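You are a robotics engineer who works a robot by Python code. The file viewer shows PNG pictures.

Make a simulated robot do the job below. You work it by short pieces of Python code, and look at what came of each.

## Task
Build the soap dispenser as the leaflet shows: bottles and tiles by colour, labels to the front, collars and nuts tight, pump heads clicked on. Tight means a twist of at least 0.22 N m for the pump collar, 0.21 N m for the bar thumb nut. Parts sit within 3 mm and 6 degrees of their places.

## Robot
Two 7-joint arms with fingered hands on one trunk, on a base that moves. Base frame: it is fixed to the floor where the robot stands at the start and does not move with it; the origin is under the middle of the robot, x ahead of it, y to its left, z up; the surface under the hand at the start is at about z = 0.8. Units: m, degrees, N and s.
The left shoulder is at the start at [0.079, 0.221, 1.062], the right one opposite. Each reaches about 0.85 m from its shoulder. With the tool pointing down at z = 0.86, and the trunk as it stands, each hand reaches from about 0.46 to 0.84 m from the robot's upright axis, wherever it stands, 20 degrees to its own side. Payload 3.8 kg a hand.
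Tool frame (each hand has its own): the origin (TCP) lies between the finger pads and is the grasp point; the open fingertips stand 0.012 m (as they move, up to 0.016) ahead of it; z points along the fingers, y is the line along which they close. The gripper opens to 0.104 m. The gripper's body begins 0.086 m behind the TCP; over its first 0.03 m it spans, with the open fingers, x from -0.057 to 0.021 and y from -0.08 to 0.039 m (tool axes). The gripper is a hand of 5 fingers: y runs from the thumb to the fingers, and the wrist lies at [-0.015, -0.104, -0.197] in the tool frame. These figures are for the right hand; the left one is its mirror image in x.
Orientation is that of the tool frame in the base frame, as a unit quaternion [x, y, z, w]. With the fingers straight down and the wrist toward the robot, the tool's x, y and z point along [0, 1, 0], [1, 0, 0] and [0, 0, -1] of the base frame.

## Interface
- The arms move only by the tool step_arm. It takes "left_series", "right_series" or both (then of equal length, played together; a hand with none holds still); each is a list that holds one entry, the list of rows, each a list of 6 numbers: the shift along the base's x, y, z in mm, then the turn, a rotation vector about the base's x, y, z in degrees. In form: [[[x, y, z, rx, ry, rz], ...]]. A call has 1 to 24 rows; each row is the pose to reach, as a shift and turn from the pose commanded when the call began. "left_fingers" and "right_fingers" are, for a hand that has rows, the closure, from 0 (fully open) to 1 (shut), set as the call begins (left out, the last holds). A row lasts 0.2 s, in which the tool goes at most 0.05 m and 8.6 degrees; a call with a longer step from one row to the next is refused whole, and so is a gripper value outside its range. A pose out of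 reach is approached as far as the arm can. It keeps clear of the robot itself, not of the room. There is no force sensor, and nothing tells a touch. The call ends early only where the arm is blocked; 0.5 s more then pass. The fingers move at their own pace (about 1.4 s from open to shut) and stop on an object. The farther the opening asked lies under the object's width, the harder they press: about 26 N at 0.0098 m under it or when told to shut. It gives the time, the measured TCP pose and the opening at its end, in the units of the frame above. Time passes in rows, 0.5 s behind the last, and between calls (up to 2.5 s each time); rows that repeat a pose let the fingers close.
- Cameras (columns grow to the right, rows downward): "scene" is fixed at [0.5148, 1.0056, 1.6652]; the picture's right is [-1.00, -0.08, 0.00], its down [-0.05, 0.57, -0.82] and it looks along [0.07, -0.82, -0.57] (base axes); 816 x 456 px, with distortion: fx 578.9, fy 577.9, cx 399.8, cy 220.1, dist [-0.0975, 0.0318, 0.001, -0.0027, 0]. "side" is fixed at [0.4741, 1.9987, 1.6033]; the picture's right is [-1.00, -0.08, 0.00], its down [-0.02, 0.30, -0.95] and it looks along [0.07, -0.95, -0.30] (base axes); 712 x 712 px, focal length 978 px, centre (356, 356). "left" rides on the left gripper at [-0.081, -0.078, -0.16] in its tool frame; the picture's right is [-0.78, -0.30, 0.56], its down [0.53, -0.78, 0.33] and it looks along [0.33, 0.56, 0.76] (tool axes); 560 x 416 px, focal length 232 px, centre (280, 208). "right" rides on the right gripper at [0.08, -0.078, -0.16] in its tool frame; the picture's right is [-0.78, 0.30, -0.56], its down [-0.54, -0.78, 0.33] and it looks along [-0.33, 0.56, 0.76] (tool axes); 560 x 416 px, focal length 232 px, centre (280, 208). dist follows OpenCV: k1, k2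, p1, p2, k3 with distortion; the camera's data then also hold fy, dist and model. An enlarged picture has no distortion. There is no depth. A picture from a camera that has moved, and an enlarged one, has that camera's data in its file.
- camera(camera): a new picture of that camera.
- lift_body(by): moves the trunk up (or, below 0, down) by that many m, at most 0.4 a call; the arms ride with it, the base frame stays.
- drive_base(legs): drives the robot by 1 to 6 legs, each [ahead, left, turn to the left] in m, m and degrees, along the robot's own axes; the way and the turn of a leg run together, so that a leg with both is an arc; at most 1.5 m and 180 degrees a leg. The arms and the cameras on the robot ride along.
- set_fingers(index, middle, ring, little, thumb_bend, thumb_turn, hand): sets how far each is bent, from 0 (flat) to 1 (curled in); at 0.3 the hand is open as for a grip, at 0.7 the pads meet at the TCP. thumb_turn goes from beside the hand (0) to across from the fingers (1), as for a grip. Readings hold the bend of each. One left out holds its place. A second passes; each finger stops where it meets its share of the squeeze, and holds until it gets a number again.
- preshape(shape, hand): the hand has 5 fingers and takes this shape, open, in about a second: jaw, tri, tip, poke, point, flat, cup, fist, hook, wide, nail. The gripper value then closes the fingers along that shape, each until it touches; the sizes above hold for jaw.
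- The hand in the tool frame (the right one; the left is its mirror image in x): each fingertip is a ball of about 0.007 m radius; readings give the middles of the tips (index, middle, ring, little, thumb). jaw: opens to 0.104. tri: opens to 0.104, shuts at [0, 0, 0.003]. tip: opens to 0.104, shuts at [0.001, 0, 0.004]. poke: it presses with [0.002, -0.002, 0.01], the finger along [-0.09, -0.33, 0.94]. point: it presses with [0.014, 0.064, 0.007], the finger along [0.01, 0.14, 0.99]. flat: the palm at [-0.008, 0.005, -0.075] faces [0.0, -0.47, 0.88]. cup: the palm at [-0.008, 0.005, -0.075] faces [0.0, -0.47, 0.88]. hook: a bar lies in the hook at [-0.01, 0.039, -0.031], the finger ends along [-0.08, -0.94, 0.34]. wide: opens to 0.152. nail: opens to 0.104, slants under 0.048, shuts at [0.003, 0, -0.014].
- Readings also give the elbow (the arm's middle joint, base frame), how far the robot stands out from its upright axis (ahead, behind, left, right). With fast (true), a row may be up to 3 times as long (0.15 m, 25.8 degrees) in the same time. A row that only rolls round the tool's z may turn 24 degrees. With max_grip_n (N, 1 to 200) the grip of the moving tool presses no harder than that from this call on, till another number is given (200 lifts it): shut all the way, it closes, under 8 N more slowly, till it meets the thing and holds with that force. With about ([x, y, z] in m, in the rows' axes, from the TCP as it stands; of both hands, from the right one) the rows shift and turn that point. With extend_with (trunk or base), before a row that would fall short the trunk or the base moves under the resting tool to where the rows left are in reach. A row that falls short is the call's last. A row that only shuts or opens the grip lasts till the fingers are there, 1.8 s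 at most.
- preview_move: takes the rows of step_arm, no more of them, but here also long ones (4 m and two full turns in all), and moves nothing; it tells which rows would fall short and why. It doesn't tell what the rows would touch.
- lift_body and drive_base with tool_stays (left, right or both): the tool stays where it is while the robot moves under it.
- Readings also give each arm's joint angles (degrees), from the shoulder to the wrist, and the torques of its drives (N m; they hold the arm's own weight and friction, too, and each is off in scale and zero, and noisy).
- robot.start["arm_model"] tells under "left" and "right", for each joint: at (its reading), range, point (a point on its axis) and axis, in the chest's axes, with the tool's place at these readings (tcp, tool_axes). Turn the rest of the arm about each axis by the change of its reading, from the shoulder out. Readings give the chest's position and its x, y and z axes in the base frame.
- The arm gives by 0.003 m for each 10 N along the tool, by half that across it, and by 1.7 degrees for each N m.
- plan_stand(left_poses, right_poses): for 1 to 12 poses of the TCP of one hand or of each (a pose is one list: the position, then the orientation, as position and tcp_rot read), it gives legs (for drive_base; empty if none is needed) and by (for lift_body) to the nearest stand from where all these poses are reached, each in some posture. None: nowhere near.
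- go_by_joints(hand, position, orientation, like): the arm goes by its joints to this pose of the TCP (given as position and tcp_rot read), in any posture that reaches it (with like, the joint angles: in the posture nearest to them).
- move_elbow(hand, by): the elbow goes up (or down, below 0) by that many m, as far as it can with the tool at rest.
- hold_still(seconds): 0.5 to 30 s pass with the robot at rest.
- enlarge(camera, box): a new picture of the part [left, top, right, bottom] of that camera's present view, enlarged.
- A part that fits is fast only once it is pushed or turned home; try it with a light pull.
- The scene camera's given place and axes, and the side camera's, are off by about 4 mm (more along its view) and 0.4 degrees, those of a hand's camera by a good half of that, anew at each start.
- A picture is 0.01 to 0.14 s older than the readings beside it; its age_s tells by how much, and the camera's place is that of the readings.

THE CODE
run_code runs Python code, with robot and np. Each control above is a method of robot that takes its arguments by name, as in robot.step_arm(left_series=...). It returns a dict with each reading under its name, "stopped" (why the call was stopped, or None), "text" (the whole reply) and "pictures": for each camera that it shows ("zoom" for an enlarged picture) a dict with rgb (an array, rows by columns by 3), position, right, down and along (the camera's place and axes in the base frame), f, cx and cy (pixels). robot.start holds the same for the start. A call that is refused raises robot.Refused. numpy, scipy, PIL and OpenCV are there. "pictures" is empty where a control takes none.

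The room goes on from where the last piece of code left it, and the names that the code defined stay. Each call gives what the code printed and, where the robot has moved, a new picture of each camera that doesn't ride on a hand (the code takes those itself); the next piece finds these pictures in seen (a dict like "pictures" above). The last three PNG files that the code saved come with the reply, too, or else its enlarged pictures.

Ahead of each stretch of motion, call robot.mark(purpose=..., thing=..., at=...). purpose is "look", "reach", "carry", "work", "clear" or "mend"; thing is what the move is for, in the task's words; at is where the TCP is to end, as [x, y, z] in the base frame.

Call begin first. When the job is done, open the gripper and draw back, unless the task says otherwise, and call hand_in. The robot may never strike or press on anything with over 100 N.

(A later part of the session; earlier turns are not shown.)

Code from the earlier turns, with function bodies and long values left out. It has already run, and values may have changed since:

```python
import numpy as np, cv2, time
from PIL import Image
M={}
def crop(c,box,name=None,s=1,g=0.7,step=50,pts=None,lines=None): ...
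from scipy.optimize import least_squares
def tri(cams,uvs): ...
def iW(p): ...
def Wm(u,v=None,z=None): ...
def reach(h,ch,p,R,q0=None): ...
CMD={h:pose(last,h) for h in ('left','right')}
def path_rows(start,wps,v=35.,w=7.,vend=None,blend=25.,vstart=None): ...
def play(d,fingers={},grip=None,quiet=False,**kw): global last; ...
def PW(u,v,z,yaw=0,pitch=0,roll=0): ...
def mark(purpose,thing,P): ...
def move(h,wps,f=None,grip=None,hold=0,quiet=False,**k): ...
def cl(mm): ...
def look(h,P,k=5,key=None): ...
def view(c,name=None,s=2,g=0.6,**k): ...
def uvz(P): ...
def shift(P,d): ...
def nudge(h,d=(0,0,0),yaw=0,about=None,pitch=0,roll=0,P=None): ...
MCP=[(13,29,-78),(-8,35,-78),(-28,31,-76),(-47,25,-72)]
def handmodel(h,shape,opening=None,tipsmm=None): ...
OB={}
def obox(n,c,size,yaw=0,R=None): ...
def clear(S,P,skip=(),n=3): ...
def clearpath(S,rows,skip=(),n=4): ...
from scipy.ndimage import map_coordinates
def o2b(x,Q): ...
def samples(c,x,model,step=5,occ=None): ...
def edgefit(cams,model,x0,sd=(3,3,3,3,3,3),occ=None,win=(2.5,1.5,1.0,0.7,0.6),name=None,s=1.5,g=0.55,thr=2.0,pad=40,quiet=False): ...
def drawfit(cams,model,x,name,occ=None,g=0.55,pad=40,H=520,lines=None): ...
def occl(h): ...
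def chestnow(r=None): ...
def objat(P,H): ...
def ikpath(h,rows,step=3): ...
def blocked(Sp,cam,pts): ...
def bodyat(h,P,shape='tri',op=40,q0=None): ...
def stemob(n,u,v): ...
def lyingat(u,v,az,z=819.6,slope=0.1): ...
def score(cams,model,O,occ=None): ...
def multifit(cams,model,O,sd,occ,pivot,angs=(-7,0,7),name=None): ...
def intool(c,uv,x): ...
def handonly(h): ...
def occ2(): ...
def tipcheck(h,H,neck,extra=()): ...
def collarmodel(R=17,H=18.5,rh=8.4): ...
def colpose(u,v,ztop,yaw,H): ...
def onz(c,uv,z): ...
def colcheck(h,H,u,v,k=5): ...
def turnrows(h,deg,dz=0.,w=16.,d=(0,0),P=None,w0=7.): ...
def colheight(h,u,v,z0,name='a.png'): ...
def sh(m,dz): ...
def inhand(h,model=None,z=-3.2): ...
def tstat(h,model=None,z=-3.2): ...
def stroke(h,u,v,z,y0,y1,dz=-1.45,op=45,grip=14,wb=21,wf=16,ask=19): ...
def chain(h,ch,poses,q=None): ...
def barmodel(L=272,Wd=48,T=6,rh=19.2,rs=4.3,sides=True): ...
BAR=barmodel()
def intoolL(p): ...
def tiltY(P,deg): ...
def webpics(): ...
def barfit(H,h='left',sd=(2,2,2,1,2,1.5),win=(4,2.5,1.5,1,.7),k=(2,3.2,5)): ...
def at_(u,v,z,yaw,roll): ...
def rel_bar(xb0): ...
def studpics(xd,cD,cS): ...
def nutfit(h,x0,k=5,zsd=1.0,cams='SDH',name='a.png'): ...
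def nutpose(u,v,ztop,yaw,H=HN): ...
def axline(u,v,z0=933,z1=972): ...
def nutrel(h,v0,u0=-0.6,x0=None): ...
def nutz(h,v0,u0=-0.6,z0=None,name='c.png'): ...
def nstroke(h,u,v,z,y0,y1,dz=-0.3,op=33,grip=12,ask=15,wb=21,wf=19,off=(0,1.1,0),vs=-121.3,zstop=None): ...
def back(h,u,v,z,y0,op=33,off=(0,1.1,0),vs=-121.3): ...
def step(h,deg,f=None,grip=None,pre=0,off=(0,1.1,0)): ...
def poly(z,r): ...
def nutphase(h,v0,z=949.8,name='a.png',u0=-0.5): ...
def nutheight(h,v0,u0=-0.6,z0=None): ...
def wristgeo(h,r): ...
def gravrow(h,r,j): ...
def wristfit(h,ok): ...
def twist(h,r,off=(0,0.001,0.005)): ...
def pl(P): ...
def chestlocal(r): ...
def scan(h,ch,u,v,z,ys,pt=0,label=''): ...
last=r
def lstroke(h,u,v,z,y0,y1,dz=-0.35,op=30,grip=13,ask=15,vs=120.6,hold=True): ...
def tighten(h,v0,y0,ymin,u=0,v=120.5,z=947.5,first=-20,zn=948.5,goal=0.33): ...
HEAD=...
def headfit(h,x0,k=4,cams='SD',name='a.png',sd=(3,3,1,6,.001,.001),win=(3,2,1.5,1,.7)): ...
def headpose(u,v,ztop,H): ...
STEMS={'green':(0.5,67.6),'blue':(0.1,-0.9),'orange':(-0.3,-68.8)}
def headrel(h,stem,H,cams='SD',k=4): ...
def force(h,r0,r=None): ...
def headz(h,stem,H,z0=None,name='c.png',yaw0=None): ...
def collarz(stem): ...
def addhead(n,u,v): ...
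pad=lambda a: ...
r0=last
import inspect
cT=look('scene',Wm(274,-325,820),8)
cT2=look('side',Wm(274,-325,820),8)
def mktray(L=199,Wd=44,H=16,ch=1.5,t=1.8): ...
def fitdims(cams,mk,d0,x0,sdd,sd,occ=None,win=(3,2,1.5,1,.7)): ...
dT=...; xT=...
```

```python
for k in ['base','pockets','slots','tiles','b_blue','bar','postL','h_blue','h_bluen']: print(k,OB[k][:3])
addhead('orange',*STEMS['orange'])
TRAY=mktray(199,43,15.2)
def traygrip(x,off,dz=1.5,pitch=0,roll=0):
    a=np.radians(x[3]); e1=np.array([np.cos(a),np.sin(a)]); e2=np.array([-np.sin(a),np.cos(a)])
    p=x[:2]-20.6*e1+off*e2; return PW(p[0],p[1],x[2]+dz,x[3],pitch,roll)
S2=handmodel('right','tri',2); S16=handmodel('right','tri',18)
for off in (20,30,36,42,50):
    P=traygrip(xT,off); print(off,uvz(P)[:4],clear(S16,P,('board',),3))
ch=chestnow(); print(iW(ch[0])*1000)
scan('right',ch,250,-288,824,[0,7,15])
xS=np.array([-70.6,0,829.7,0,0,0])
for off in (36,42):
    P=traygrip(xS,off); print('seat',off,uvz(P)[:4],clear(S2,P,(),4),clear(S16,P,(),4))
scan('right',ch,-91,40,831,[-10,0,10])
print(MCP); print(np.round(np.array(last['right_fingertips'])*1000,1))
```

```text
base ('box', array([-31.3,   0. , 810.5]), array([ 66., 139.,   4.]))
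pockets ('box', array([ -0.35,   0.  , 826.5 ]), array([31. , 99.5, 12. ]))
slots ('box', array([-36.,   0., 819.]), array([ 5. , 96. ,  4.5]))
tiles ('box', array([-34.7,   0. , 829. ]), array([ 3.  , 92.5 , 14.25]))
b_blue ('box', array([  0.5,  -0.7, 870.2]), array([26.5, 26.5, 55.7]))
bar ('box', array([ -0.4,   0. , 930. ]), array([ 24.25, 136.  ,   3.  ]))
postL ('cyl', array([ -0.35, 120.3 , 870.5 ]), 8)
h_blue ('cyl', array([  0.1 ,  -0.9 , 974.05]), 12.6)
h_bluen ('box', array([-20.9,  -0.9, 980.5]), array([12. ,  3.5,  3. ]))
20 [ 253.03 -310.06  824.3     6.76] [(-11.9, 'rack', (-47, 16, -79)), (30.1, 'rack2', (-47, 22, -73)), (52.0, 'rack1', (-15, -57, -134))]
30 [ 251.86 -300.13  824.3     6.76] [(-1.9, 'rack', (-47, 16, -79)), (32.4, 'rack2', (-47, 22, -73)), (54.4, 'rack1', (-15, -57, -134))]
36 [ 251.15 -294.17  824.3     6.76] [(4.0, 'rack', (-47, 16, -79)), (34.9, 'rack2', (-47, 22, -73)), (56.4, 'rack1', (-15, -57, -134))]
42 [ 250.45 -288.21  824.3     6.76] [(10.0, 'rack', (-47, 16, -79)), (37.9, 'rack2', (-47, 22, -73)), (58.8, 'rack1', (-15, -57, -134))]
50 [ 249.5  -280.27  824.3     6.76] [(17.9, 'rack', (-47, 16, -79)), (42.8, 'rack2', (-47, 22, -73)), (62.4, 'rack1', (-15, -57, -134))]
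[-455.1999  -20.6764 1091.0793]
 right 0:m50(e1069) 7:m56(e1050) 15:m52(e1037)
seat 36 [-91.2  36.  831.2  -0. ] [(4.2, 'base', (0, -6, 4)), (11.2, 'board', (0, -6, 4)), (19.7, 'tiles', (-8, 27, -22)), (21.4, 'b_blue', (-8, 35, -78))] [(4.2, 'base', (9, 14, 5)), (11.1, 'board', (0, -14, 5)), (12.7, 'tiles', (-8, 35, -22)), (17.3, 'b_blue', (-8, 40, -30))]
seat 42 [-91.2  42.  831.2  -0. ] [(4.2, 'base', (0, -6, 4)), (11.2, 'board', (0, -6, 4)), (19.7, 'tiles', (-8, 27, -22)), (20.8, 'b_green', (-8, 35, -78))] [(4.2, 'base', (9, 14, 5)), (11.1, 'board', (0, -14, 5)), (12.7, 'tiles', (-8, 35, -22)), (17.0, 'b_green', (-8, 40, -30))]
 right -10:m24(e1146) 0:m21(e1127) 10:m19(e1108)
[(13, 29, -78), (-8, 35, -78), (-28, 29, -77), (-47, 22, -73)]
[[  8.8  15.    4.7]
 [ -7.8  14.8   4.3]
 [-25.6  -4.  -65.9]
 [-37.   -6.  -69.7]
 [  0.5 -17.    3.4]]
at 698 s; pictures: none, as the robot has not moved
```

```python
HL=(np.array([-2,0.4,-3.1]),-85.8)
PT=traygrip(xT,42); PTh=shift(PT,(0,3,45))
P0=nudge('right',(0,0,-4.7))
Rr=path_rows(P0,[shift(P0,(0,0,36)),PW(110,-170,1020,-22),PW(243,-262,935,3),PTh])
PHl=headpose(*STEMS['green'],1003,HL); print(uvz(PHl))
Rl=path_rows(CMD['left'],[shift(CMD['left'],(0,0,35)),PW(-15,260,975,-62),PW(-3,125,1025,-84),shift(PHl,(0,0,14)),PHl])
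print(len(Rr),len(Rl))
print(clearpath(handmodel('right','tri',37),Rr,('head','nut'),4))
SL=np.vstack([handmodel('left','tri',22),[[-2,0.4,8,13]]])
print(clearpath(SL,Rl[2:],('head','nut'),5))
ikpath('right',Rr,2); ikpath('left',Rl,2)
print([np.round(uvz(p)[:4]).tolist() for p in Rr]); print([np.round(uvz(p)[:4]).tolist() for p in Rl])
```

```text
[  2.52  67.85 999.9  -94.2   -0.     0.  ]
14 19
[(10.4, 'h_orange', (0, -24, 5), 0), (13.4, 'h_orangen', (0, -24, 5), 0), (20.1, 'rack', (-43, 18, -42), 13), (24.3, 'p_orangec', (0, -24, 5), 0)]
[(5.2, 'p_greenc', (-2, 0, 8), 16), (21.2, 'p_greenb', (-2, 0, 8), 16), (29.2, 'h_blue', (8, 27, -7), 16), (31.2, 'c_green', (-2, 0, 8), 16), (31.9, 'p_greena', (-2, 0, 8), 16)]
ik margin/elbow z 15/1248 18/1228 24/1190 32/1151 42/1117 51/1089 56/1060 57/1049 [ 93.  38. -74.  59.  69. -58.  16.]
ik margin/elbow z 14/1077 15/1084 18/1087 22/1086 27/1082 33/1077 35/1070 31/1075 30/1083 32/1080 32/1081 [ 99.  45. -67.  97. 115. -83. -40.]
[[1.0, -68.0, 1003.0, -47.0], [15.0, -81.0, 1018.0, -44.0], [40.0, -105.0, 1019.0, -38.0], [65.0, -128.0, 1019.0, -32.0], [90.0, -152.0, 1020.0, -26.0], [116.0, -174.0, 1016.0, -21.0], [141.0, -191.0, 1000.0, -16.0], [166.0, -209.0, 984.0, -11.0], [191.0, -226.0, 968.0, -7.0], [216.0, -244.0, 952.0, -2.0], [239.0, -260.0, 934.0, 2.0], [246.0, -272.0, 906.0, 5.0], [249.0, -280.0, 883.0, 6.0], [250.0, -285.0, 869.0, 7.0]]
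[[-13.0, 294.0, 845.0, 6.0], [-13.0, 293.0, 865.0, 2.0], [-14.0, 289.0, 877.0, -5.0], [-14.0, 286.0, 888.0, -11.0], [-14.0, 282.0, 900.0, -18.0], [-14.0, 279.0, 911.0, -25.0], [-14.0, 276.0, 923.0, -31.0], [-14.0, 272.0, 934.0, -38.0], [-15.0, 269.0, 945.0, -45.0], [-15.0, 265.0, 957.0, -51.0], [-15.0, 262.0, 968.0, -58.0], [-14.0, 246.0, 980.0, -64.0], [-11.0, 215.0, 991.0, -69.0], [-8.0, 184.0, 1003.0, -74.0], [-5.0, 153.0, 1015.0, -79.0], [-3.0, 121.0, 1023.0, -85.0], [0.0, 91.0, 1018.0, -90.0], [2.0, 71.0, 1012.0, -94.0], [3.0, 68.0, 1000.0, -94.0]]
at 698 s; pictures: none, as the robot has not moved
```

```python
mark('clear','orange pump head',P0)
play({'right':[P0]},quiet=True); print(force('right',r0))
mark('carry','green bottle pump head',PHl)
r=play({'right':[P0]*3+Rr,'left':Rl},{'right':cl(37)})
x,xh=headrel('left','green',HL,cams='SD')
```

```text
[-1.  -0.1  1.4]
right uvz [ 250.5 -285.3  867.7] yaw/pitch/roll [6.9 0.1 0.2] open 0.0379 tri q [107.3, 37.5, -103.7, 58.4, 88.5, -47.2, 17.9]
left uvz [   3.8   68.5 1000.4] yaw/pitch/roll [-94.3  -0.1  -0.1] open 0.0146 tri q [100.5, 45.6, -69.5, 96.0, 115.9, -81.9, -41.4]
   err mm [ 0.1 -0.1 -1.6] deg [ 0.2  -0.12  0.12] t 703.2
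   err mm [1.3 0.6 0.5] deg [ 0.09  0.13 -0.15] t 703.2
fit [   0.34   69.56 1003.8  -179.03    0.49   -1.75] sd [0.1  0.13 0.13 0.44 0.37 0.47] n [113, 38, 163]
by pose [   1.27   67.97 1002.68 -180.14] hand cam [   0.27   69.54 1003.8  -179.06]
at 703 s; pictures: scene, side, a.png, b.png
```

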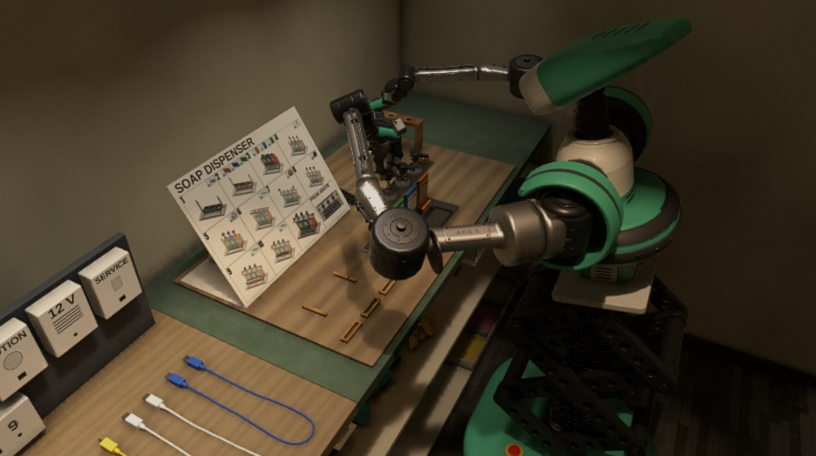

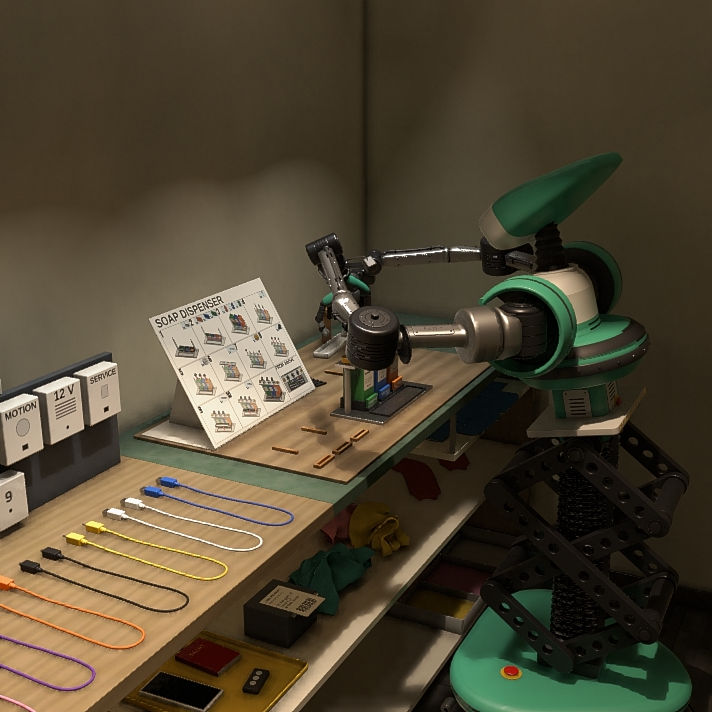

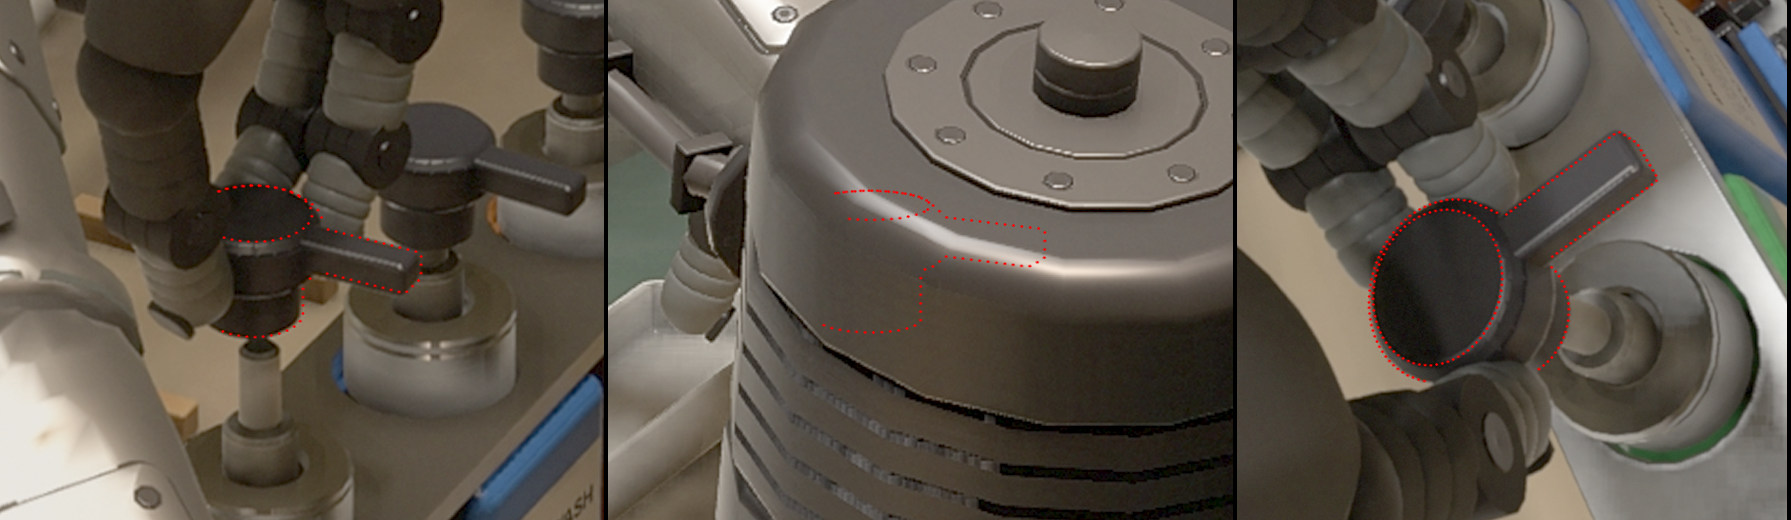

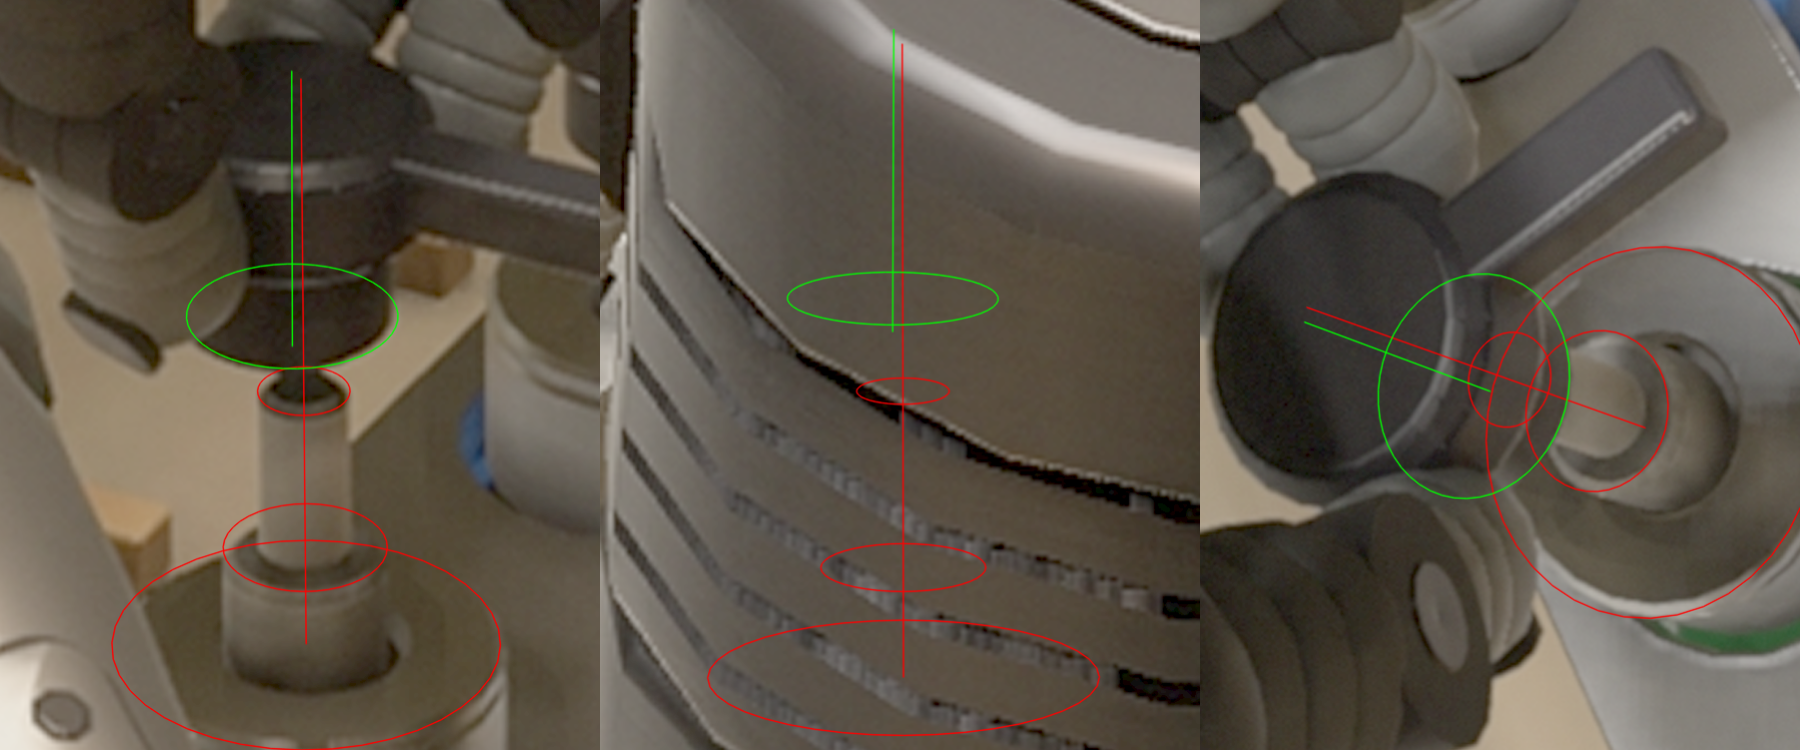

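```python
cS=look('scene',Wm(0.5,67.6,990),8); cH=look('left',Wm(0.5,67.6,985),4); oc=occl('left')
x=edgefit([cS,cH],HEAD,x,(2,2,2,4,8,8),oc,name='a.png',pad=60,win=(2,1.5,1,.7,.5))
print('socket mouth',np.round(iW(o2b(x,np.array([0,0,-21.])))*1000,2))
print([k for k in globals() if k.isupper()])
```

```text
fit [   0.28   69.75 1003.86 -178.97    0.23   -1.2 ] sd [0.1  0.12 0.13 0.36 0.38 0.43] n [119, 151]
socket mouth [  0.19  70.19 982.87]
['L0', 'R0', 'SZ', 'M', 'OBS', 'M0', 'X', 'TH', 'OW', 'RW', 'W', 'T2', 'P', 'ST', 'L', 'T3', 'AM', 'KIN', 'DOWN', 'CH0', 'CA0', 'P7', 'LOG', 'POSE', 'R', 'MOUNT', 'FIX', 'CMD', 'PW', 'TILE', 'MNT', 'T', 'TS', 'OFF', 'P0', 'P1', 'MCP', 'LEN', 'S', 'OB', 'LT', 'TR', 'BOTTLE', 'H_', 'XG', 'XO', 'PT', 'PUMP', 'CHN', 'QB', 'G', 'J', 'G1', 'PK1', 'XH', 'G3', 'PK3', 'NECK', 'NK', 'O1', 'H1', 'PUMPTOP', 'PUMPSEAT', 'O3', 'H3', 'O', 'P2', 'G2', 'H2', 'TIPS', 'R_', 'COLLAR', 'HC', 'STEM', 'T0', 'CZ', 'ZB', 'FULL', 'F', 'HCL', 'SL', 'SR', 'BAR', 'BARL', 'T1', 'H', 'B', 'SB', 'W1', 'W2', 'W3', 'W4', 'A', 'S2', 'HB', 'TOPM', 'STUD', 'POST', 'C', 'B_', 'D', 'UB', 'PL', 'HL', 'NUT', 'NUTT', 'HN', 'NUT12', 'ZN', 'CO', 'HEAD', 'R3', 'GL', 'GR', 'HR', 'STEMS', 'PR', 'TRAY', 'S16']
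at 703 s; pictures: a.png
```

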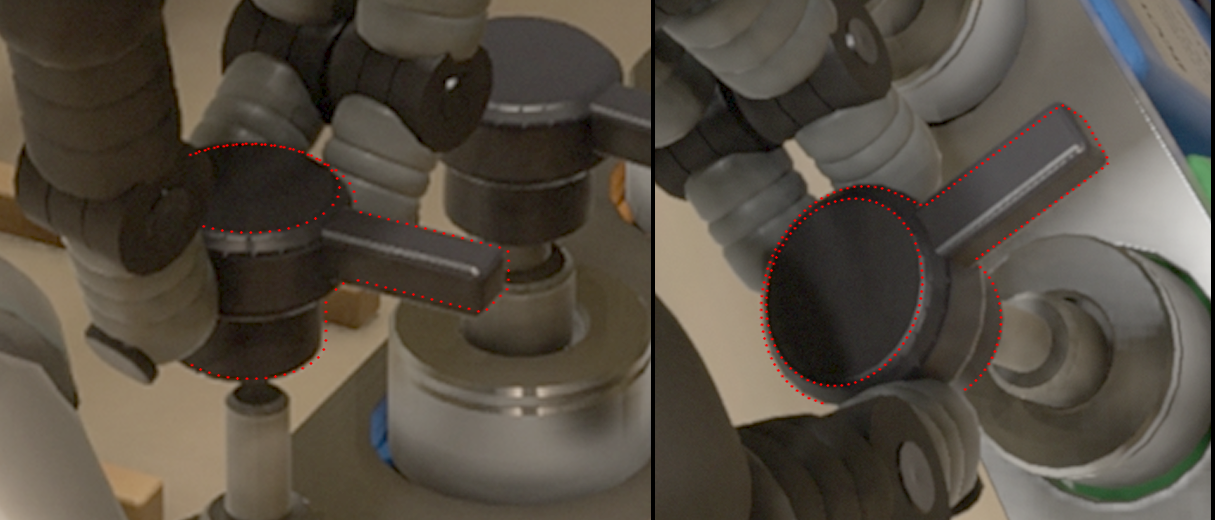

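```python
P=nudge('left',(0.25,-2.3,-6.0),yaw=-1.5,about=Wm(*x[:3])); mark('carry','green bottle pump head',P)
r=move('left',[P],v=4); r0L=r
x,xh=headrel('left','green',HL,cams='S')
```

```text
left uvz [  4.1  65.7 996.7] yaw/pitch/roll [-95.5  -0.1  -0.3] open 0.0146 tri q [100.0, 44.9, -69.5, 95.3, 116.0, -82.1, -42.7]
   err mm [1.3 0.3 2.8] deg [0.08 0.24 0.18] t 704.1
fit [   2.03   67.4   999.86 -180.12    0.18   -0.84] sd [0.13 0.17 0.16 0.44 0.4  0.53] n [109, 164]
by pose [   1.92   66.01  999.83 -181.31] hand cam [   2.16   67.32  999.86 -178.81]
at 704 s; pictures: scene, side, a.png, b.png
```

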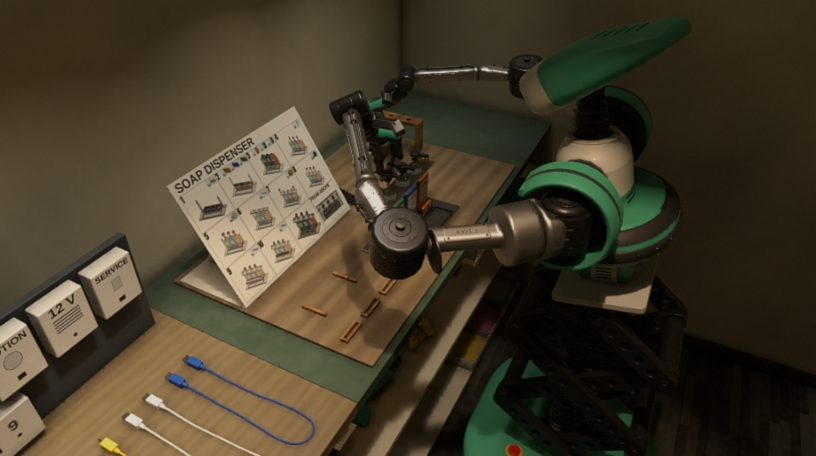

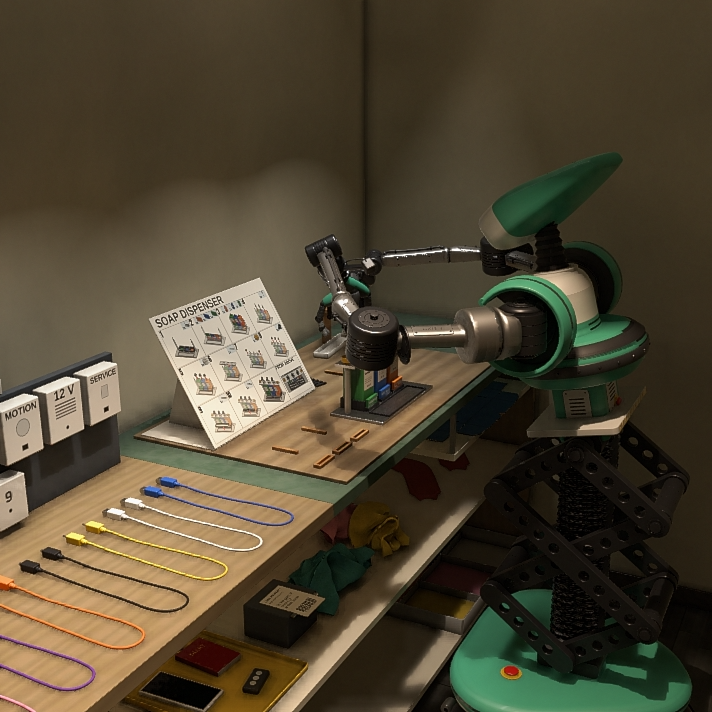

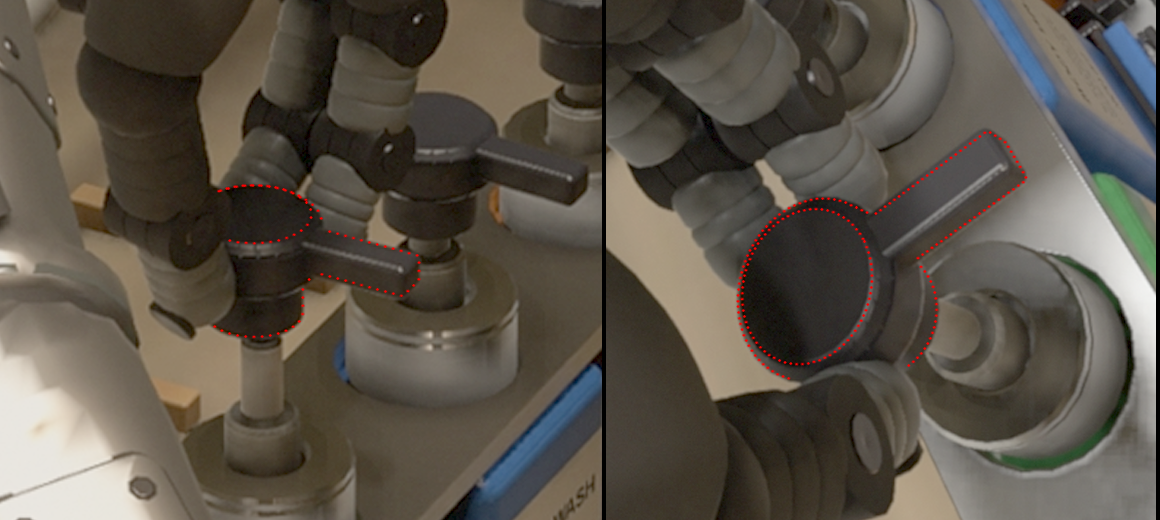

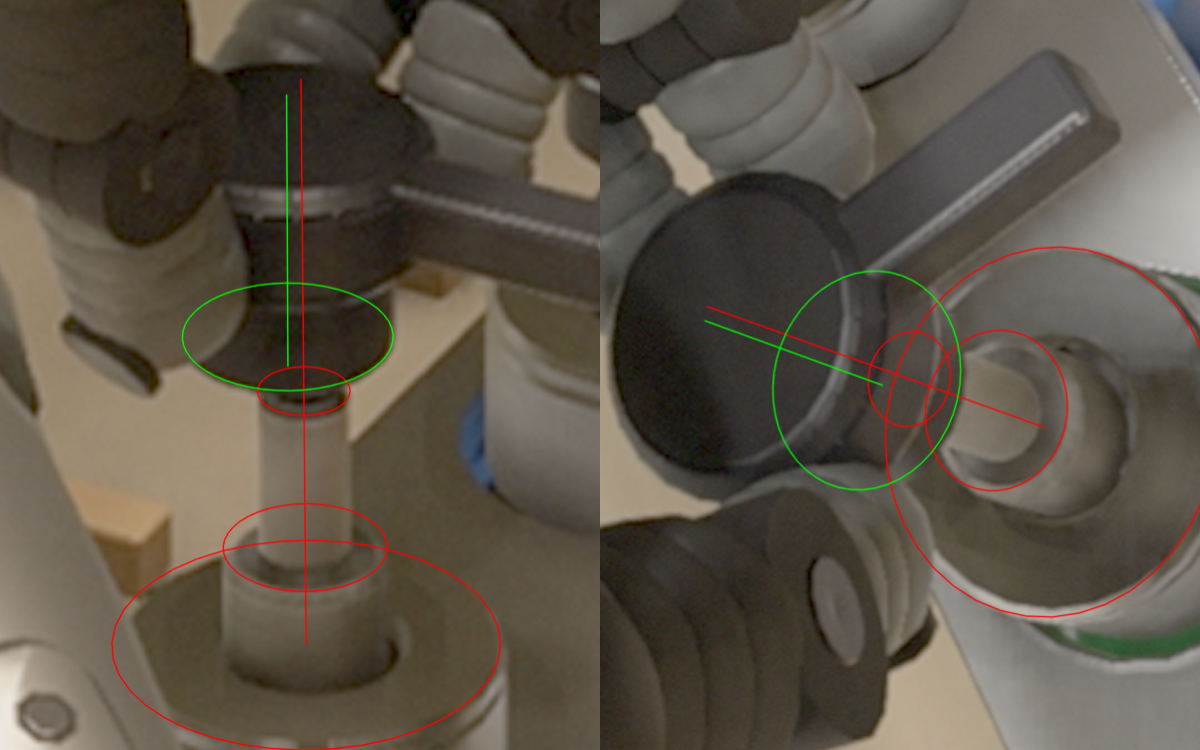

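```python
P=nudge('left',(-1.6,0.3,-3.6)); mark('carry','green bottle pump head',P)
r=move('left',[P],v=3); r0L=r
x,xh=headrel('left','green',HL,cams='S')
```

```text
left uvz [  2.9  65.9 993.2] yaw/pitch/roll [-95.5   0.   -0.1] open 0.0146 tri q [99.7, 45.2, -69.5, 96.0, 115.8, -81.8, -42.6]
   err mm [1.8 0.1 2.9] deg [-0.02  0.11  0.18] t 705.1
fit [   0.57   66.6   996.98 -180.09    0.62   -0.62] sd [0.12 0.16 0.16 0.43 0.4  0.51] n [112, 165]
by pose [   0.76   65.48  996.25 -181.25] hand cam [   0.66   66.55  996.98 -179.11]
at 705 s; pictures: scene, side, a.png, b.png
```

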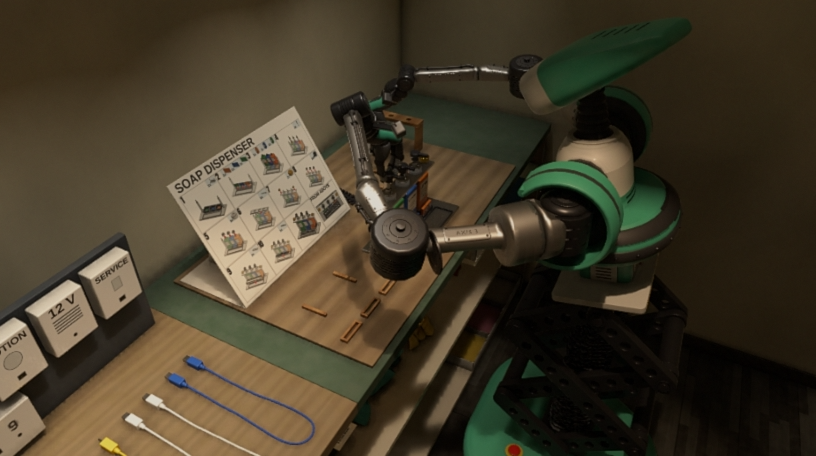

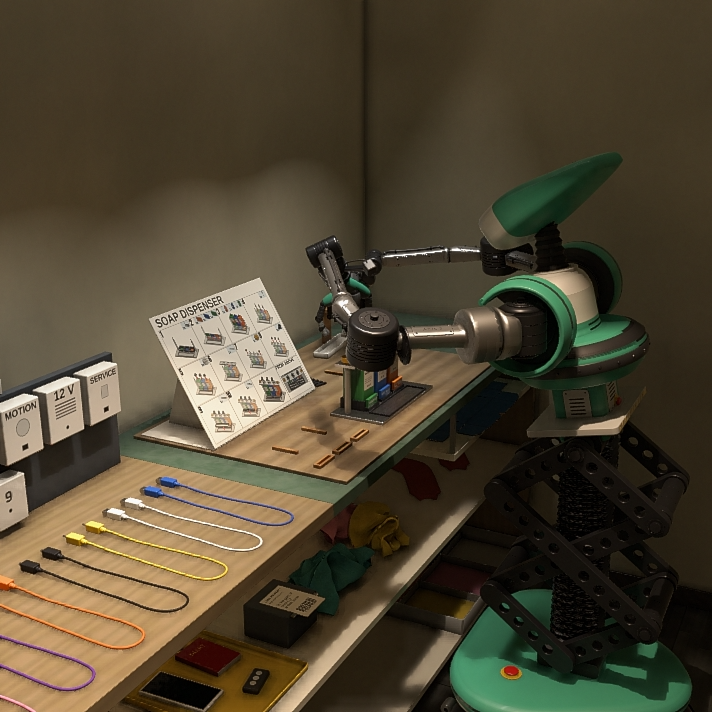

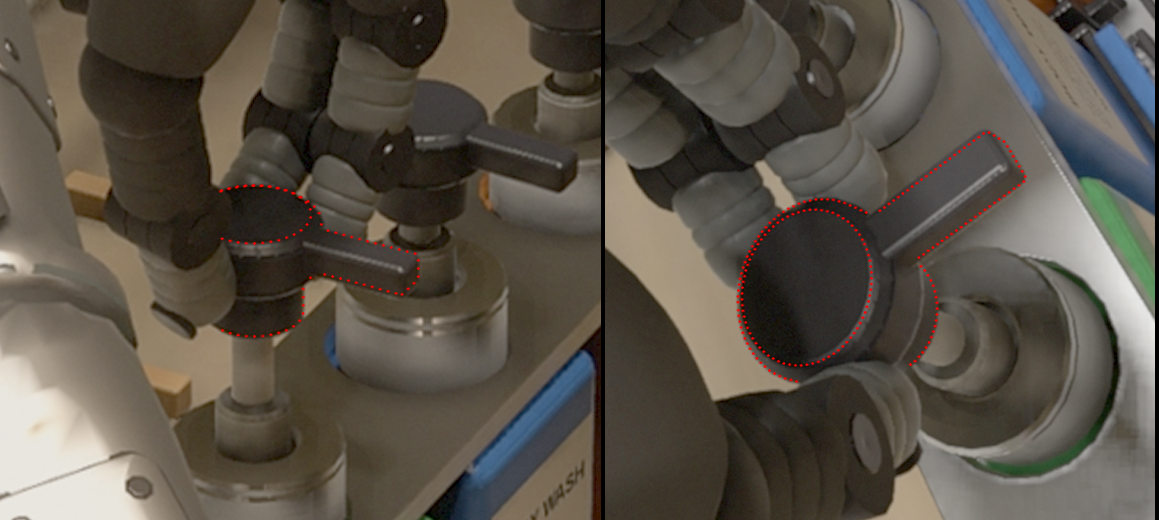

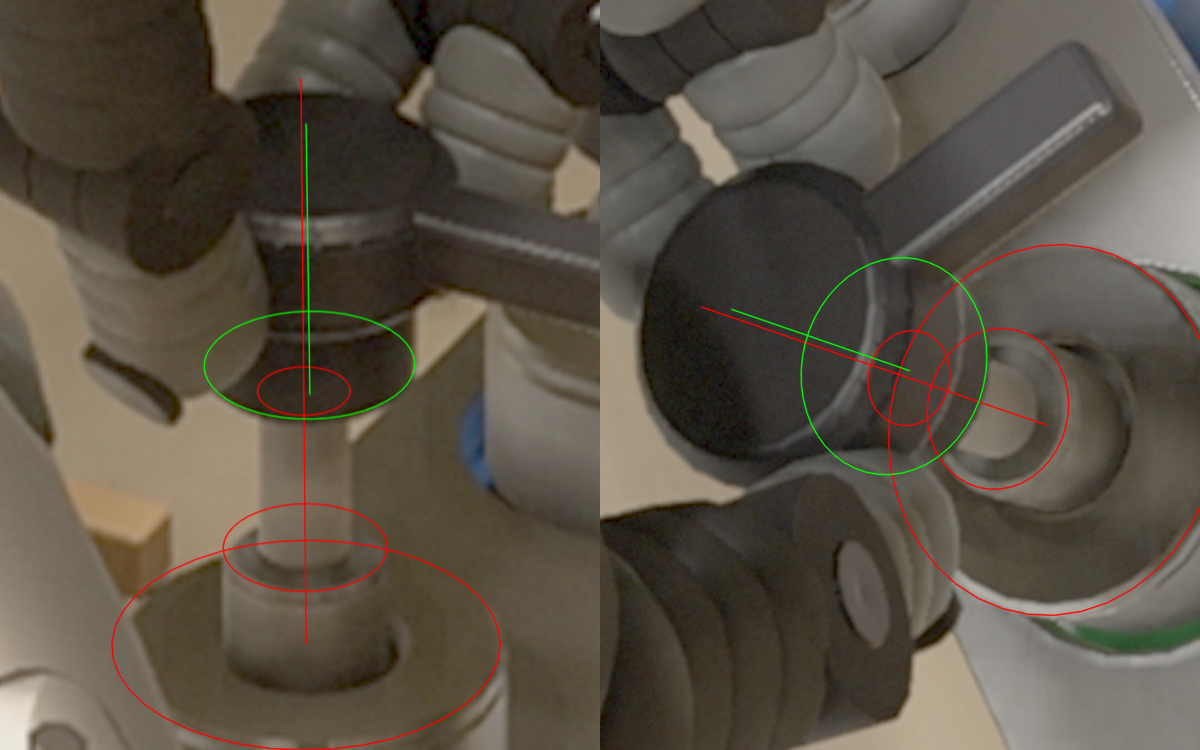

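```python
P1=nudge('left',(0,0.8,-1.5)); P=shift(P1,(0,0,-8)); mark('work','green bottle pump head',P)
r=move('left',[P1,P],v=2,blend=1)
print(force('left',r0L)); x,xh=headz('left','green',HL)
```

```text
left uvz [  2.3  67.8 988.2] yaw/pitch/roll [-95.5  -0.    0. ] open 0.0147 tri q [98.9, 45.6, -69.5, 96.6, 115.3, -81.2, -42.9]
   err mm [1.2 1.2 7.4] deg [0.   0.   0.18] t 706.7
[-0.8 -2.4 -9. ]
tcp [  1.8   67.16 987.49 -95.47] cmd z 980.8 head (scene) [ -0.26  67.6  991.56] hand cam [  -0.9   68.  -180. ] tips z [np.float64(3.8), np.float64(3.8), np.float64(3.2)]
at 707 s; pictures: scene, side, c.png
```

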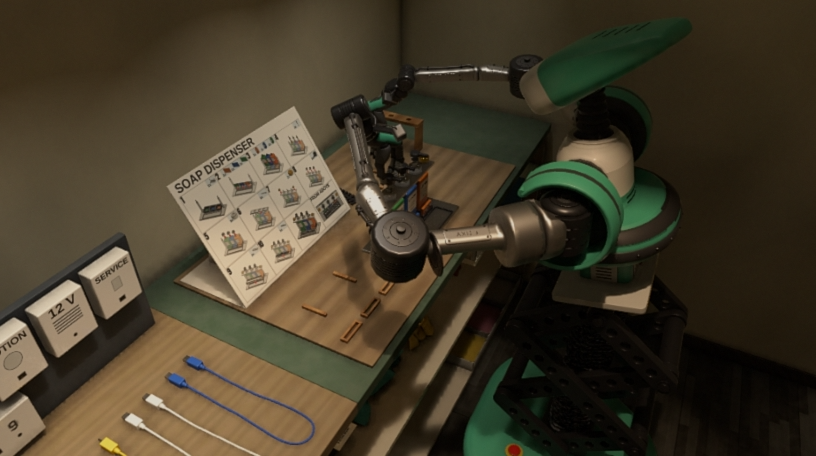

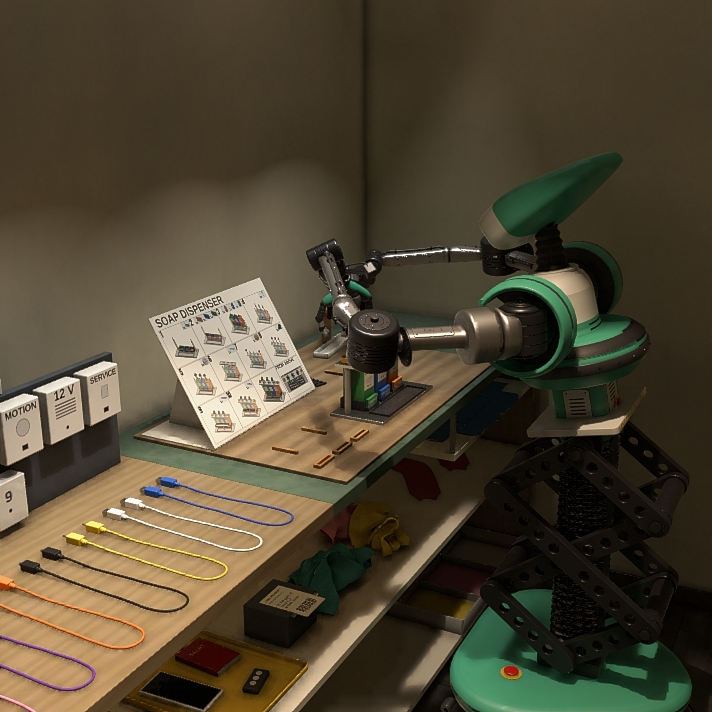

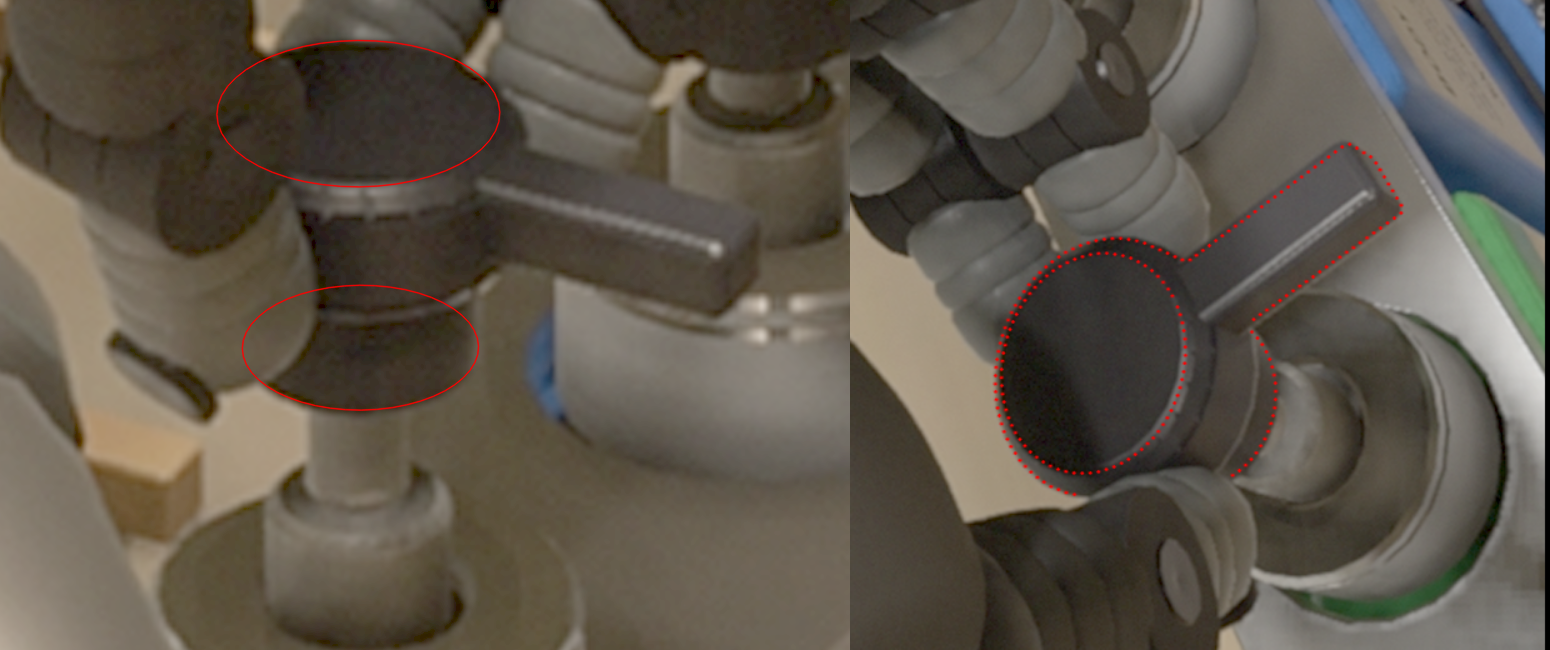

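```python
P=nudge('left',(0.7,0,-13.5)); mark('work','green bottle pump head',P)
r=move('left',[P],v=2.5)
print(force('left',r0L)); x,xh=headz('left','green',HL)
```

```text
left uvz [  0.2  66.7 981. ] yaw/pitch/roll [-95.4   0.3   0.2] open 0.0148 tri q [97.8, 46.0, -69.5, 97.2, 114.7, -80.3, -43.3]
   err mm [-1.6  0.1 13.7] deg [-0.32 -0.16  0.3 ] t 708.4
[ -1.7  -6.3 -25. ]
tcp [  0.7   66.93 981.14 -95.38] cmd z 967.3 head (scene) [  0.09  67.6  985.57] hand cam [   0.4   67.8 -181. ] tips z [np.float64(4.0), np.float64(3.6), np.float64(3.1)]
at 708 s; pictures: scene, side, c.png
```

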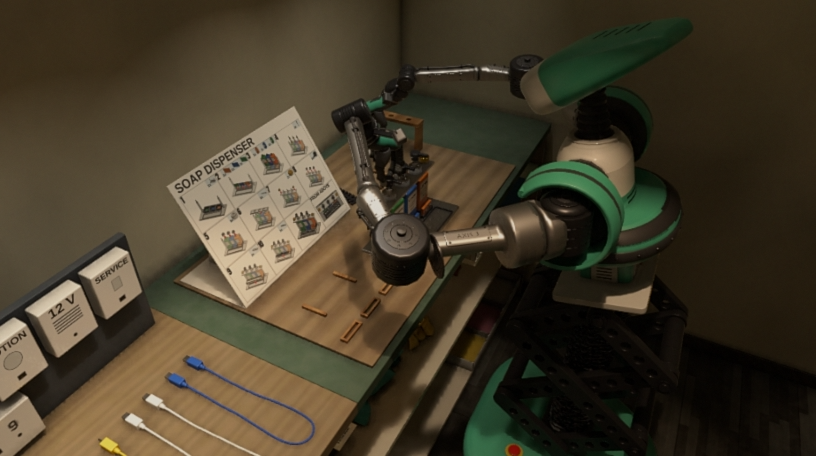

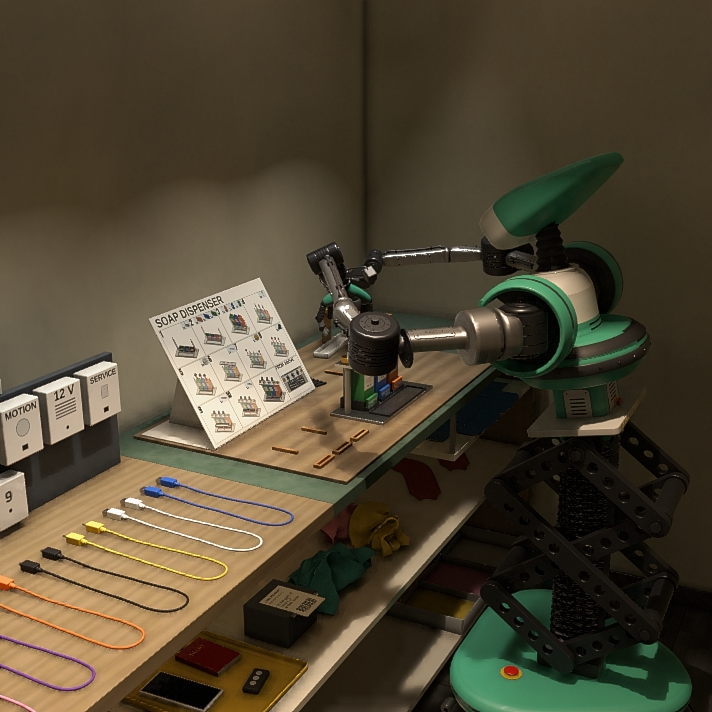

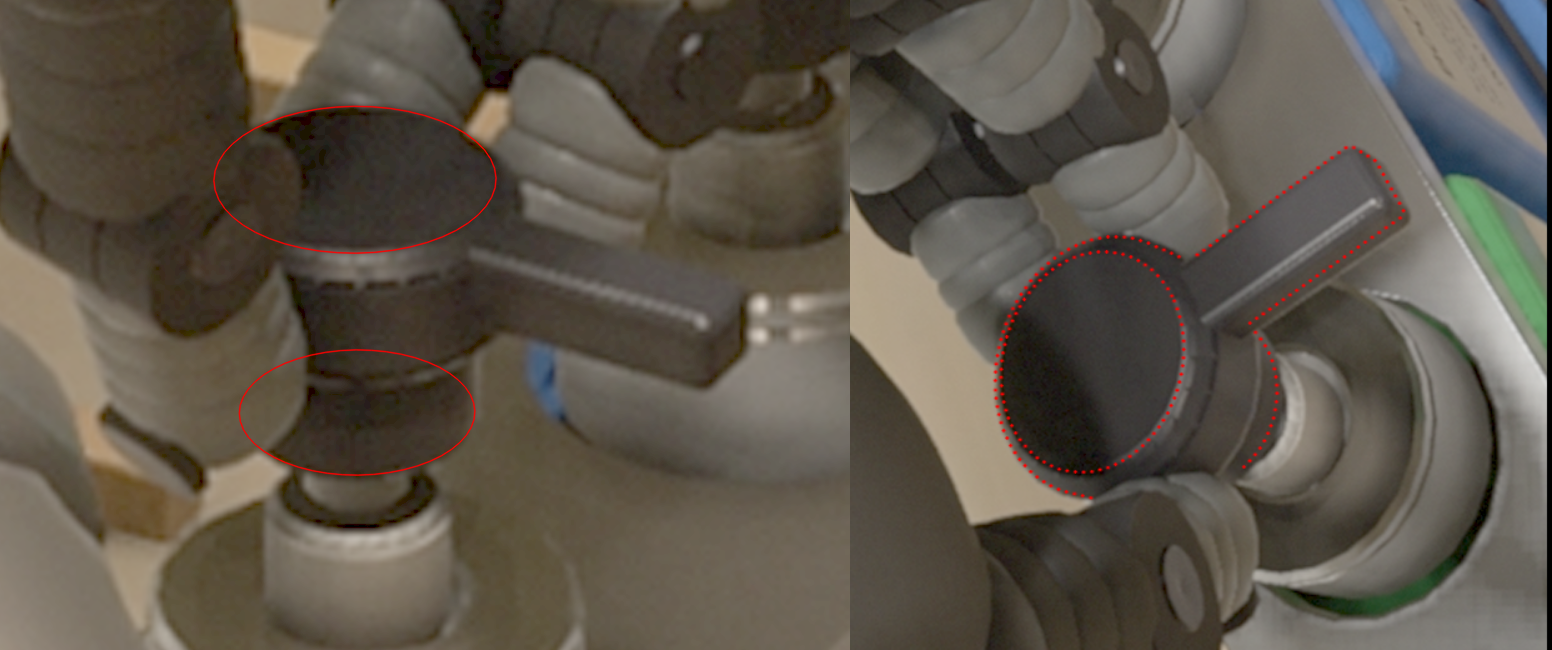

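```python
cA=look('scene',Wm(0.5,67.6,975),6)
P=nudge('left',(0,0.3,17.5)); mark('work','green bottle pump head',P)
r=move('left',[P],v=4)
print(force('left',r0L)); x,xh=headz('left','green',HL)
cB=look('scene',Wm(0.5,67.6,975),6); p=cA.proj(Wm(0.5,67.6,962)[None])[0]
Image.fromarray(np.hstack([crop(c,[p[0]-50,p[1]-70,p[0]+50,p[1]+60],s=7,g=0.45,step=10) for c in (cA,cB)])).save('a.png')
```

```text
left uvz [  2.6  68.5 985. ] yaw/pitch/roll [-95.5  -0.1  -0.5] open 0.0142 tri q [98.2, 45.7, -69.0, 96.7, 115.0, -81.5, -42.8]
   err mm [0.8 1.6 0.2] deg [0.16 0.49 0.18] t 709.8
[ 0.7  3.3 10.4]
tcp [  2.31  68.08 985.26 -95.45] cmd z 984.8 head (scene) [  0.29  67.6  986.99] hand cam [   1.2   67.4 -180.6] tips z [np.float64(4.9), np.float64(4.6), np.float64(3.0)]
at 710 s; pictures: scene, side, c.png, a.png
```

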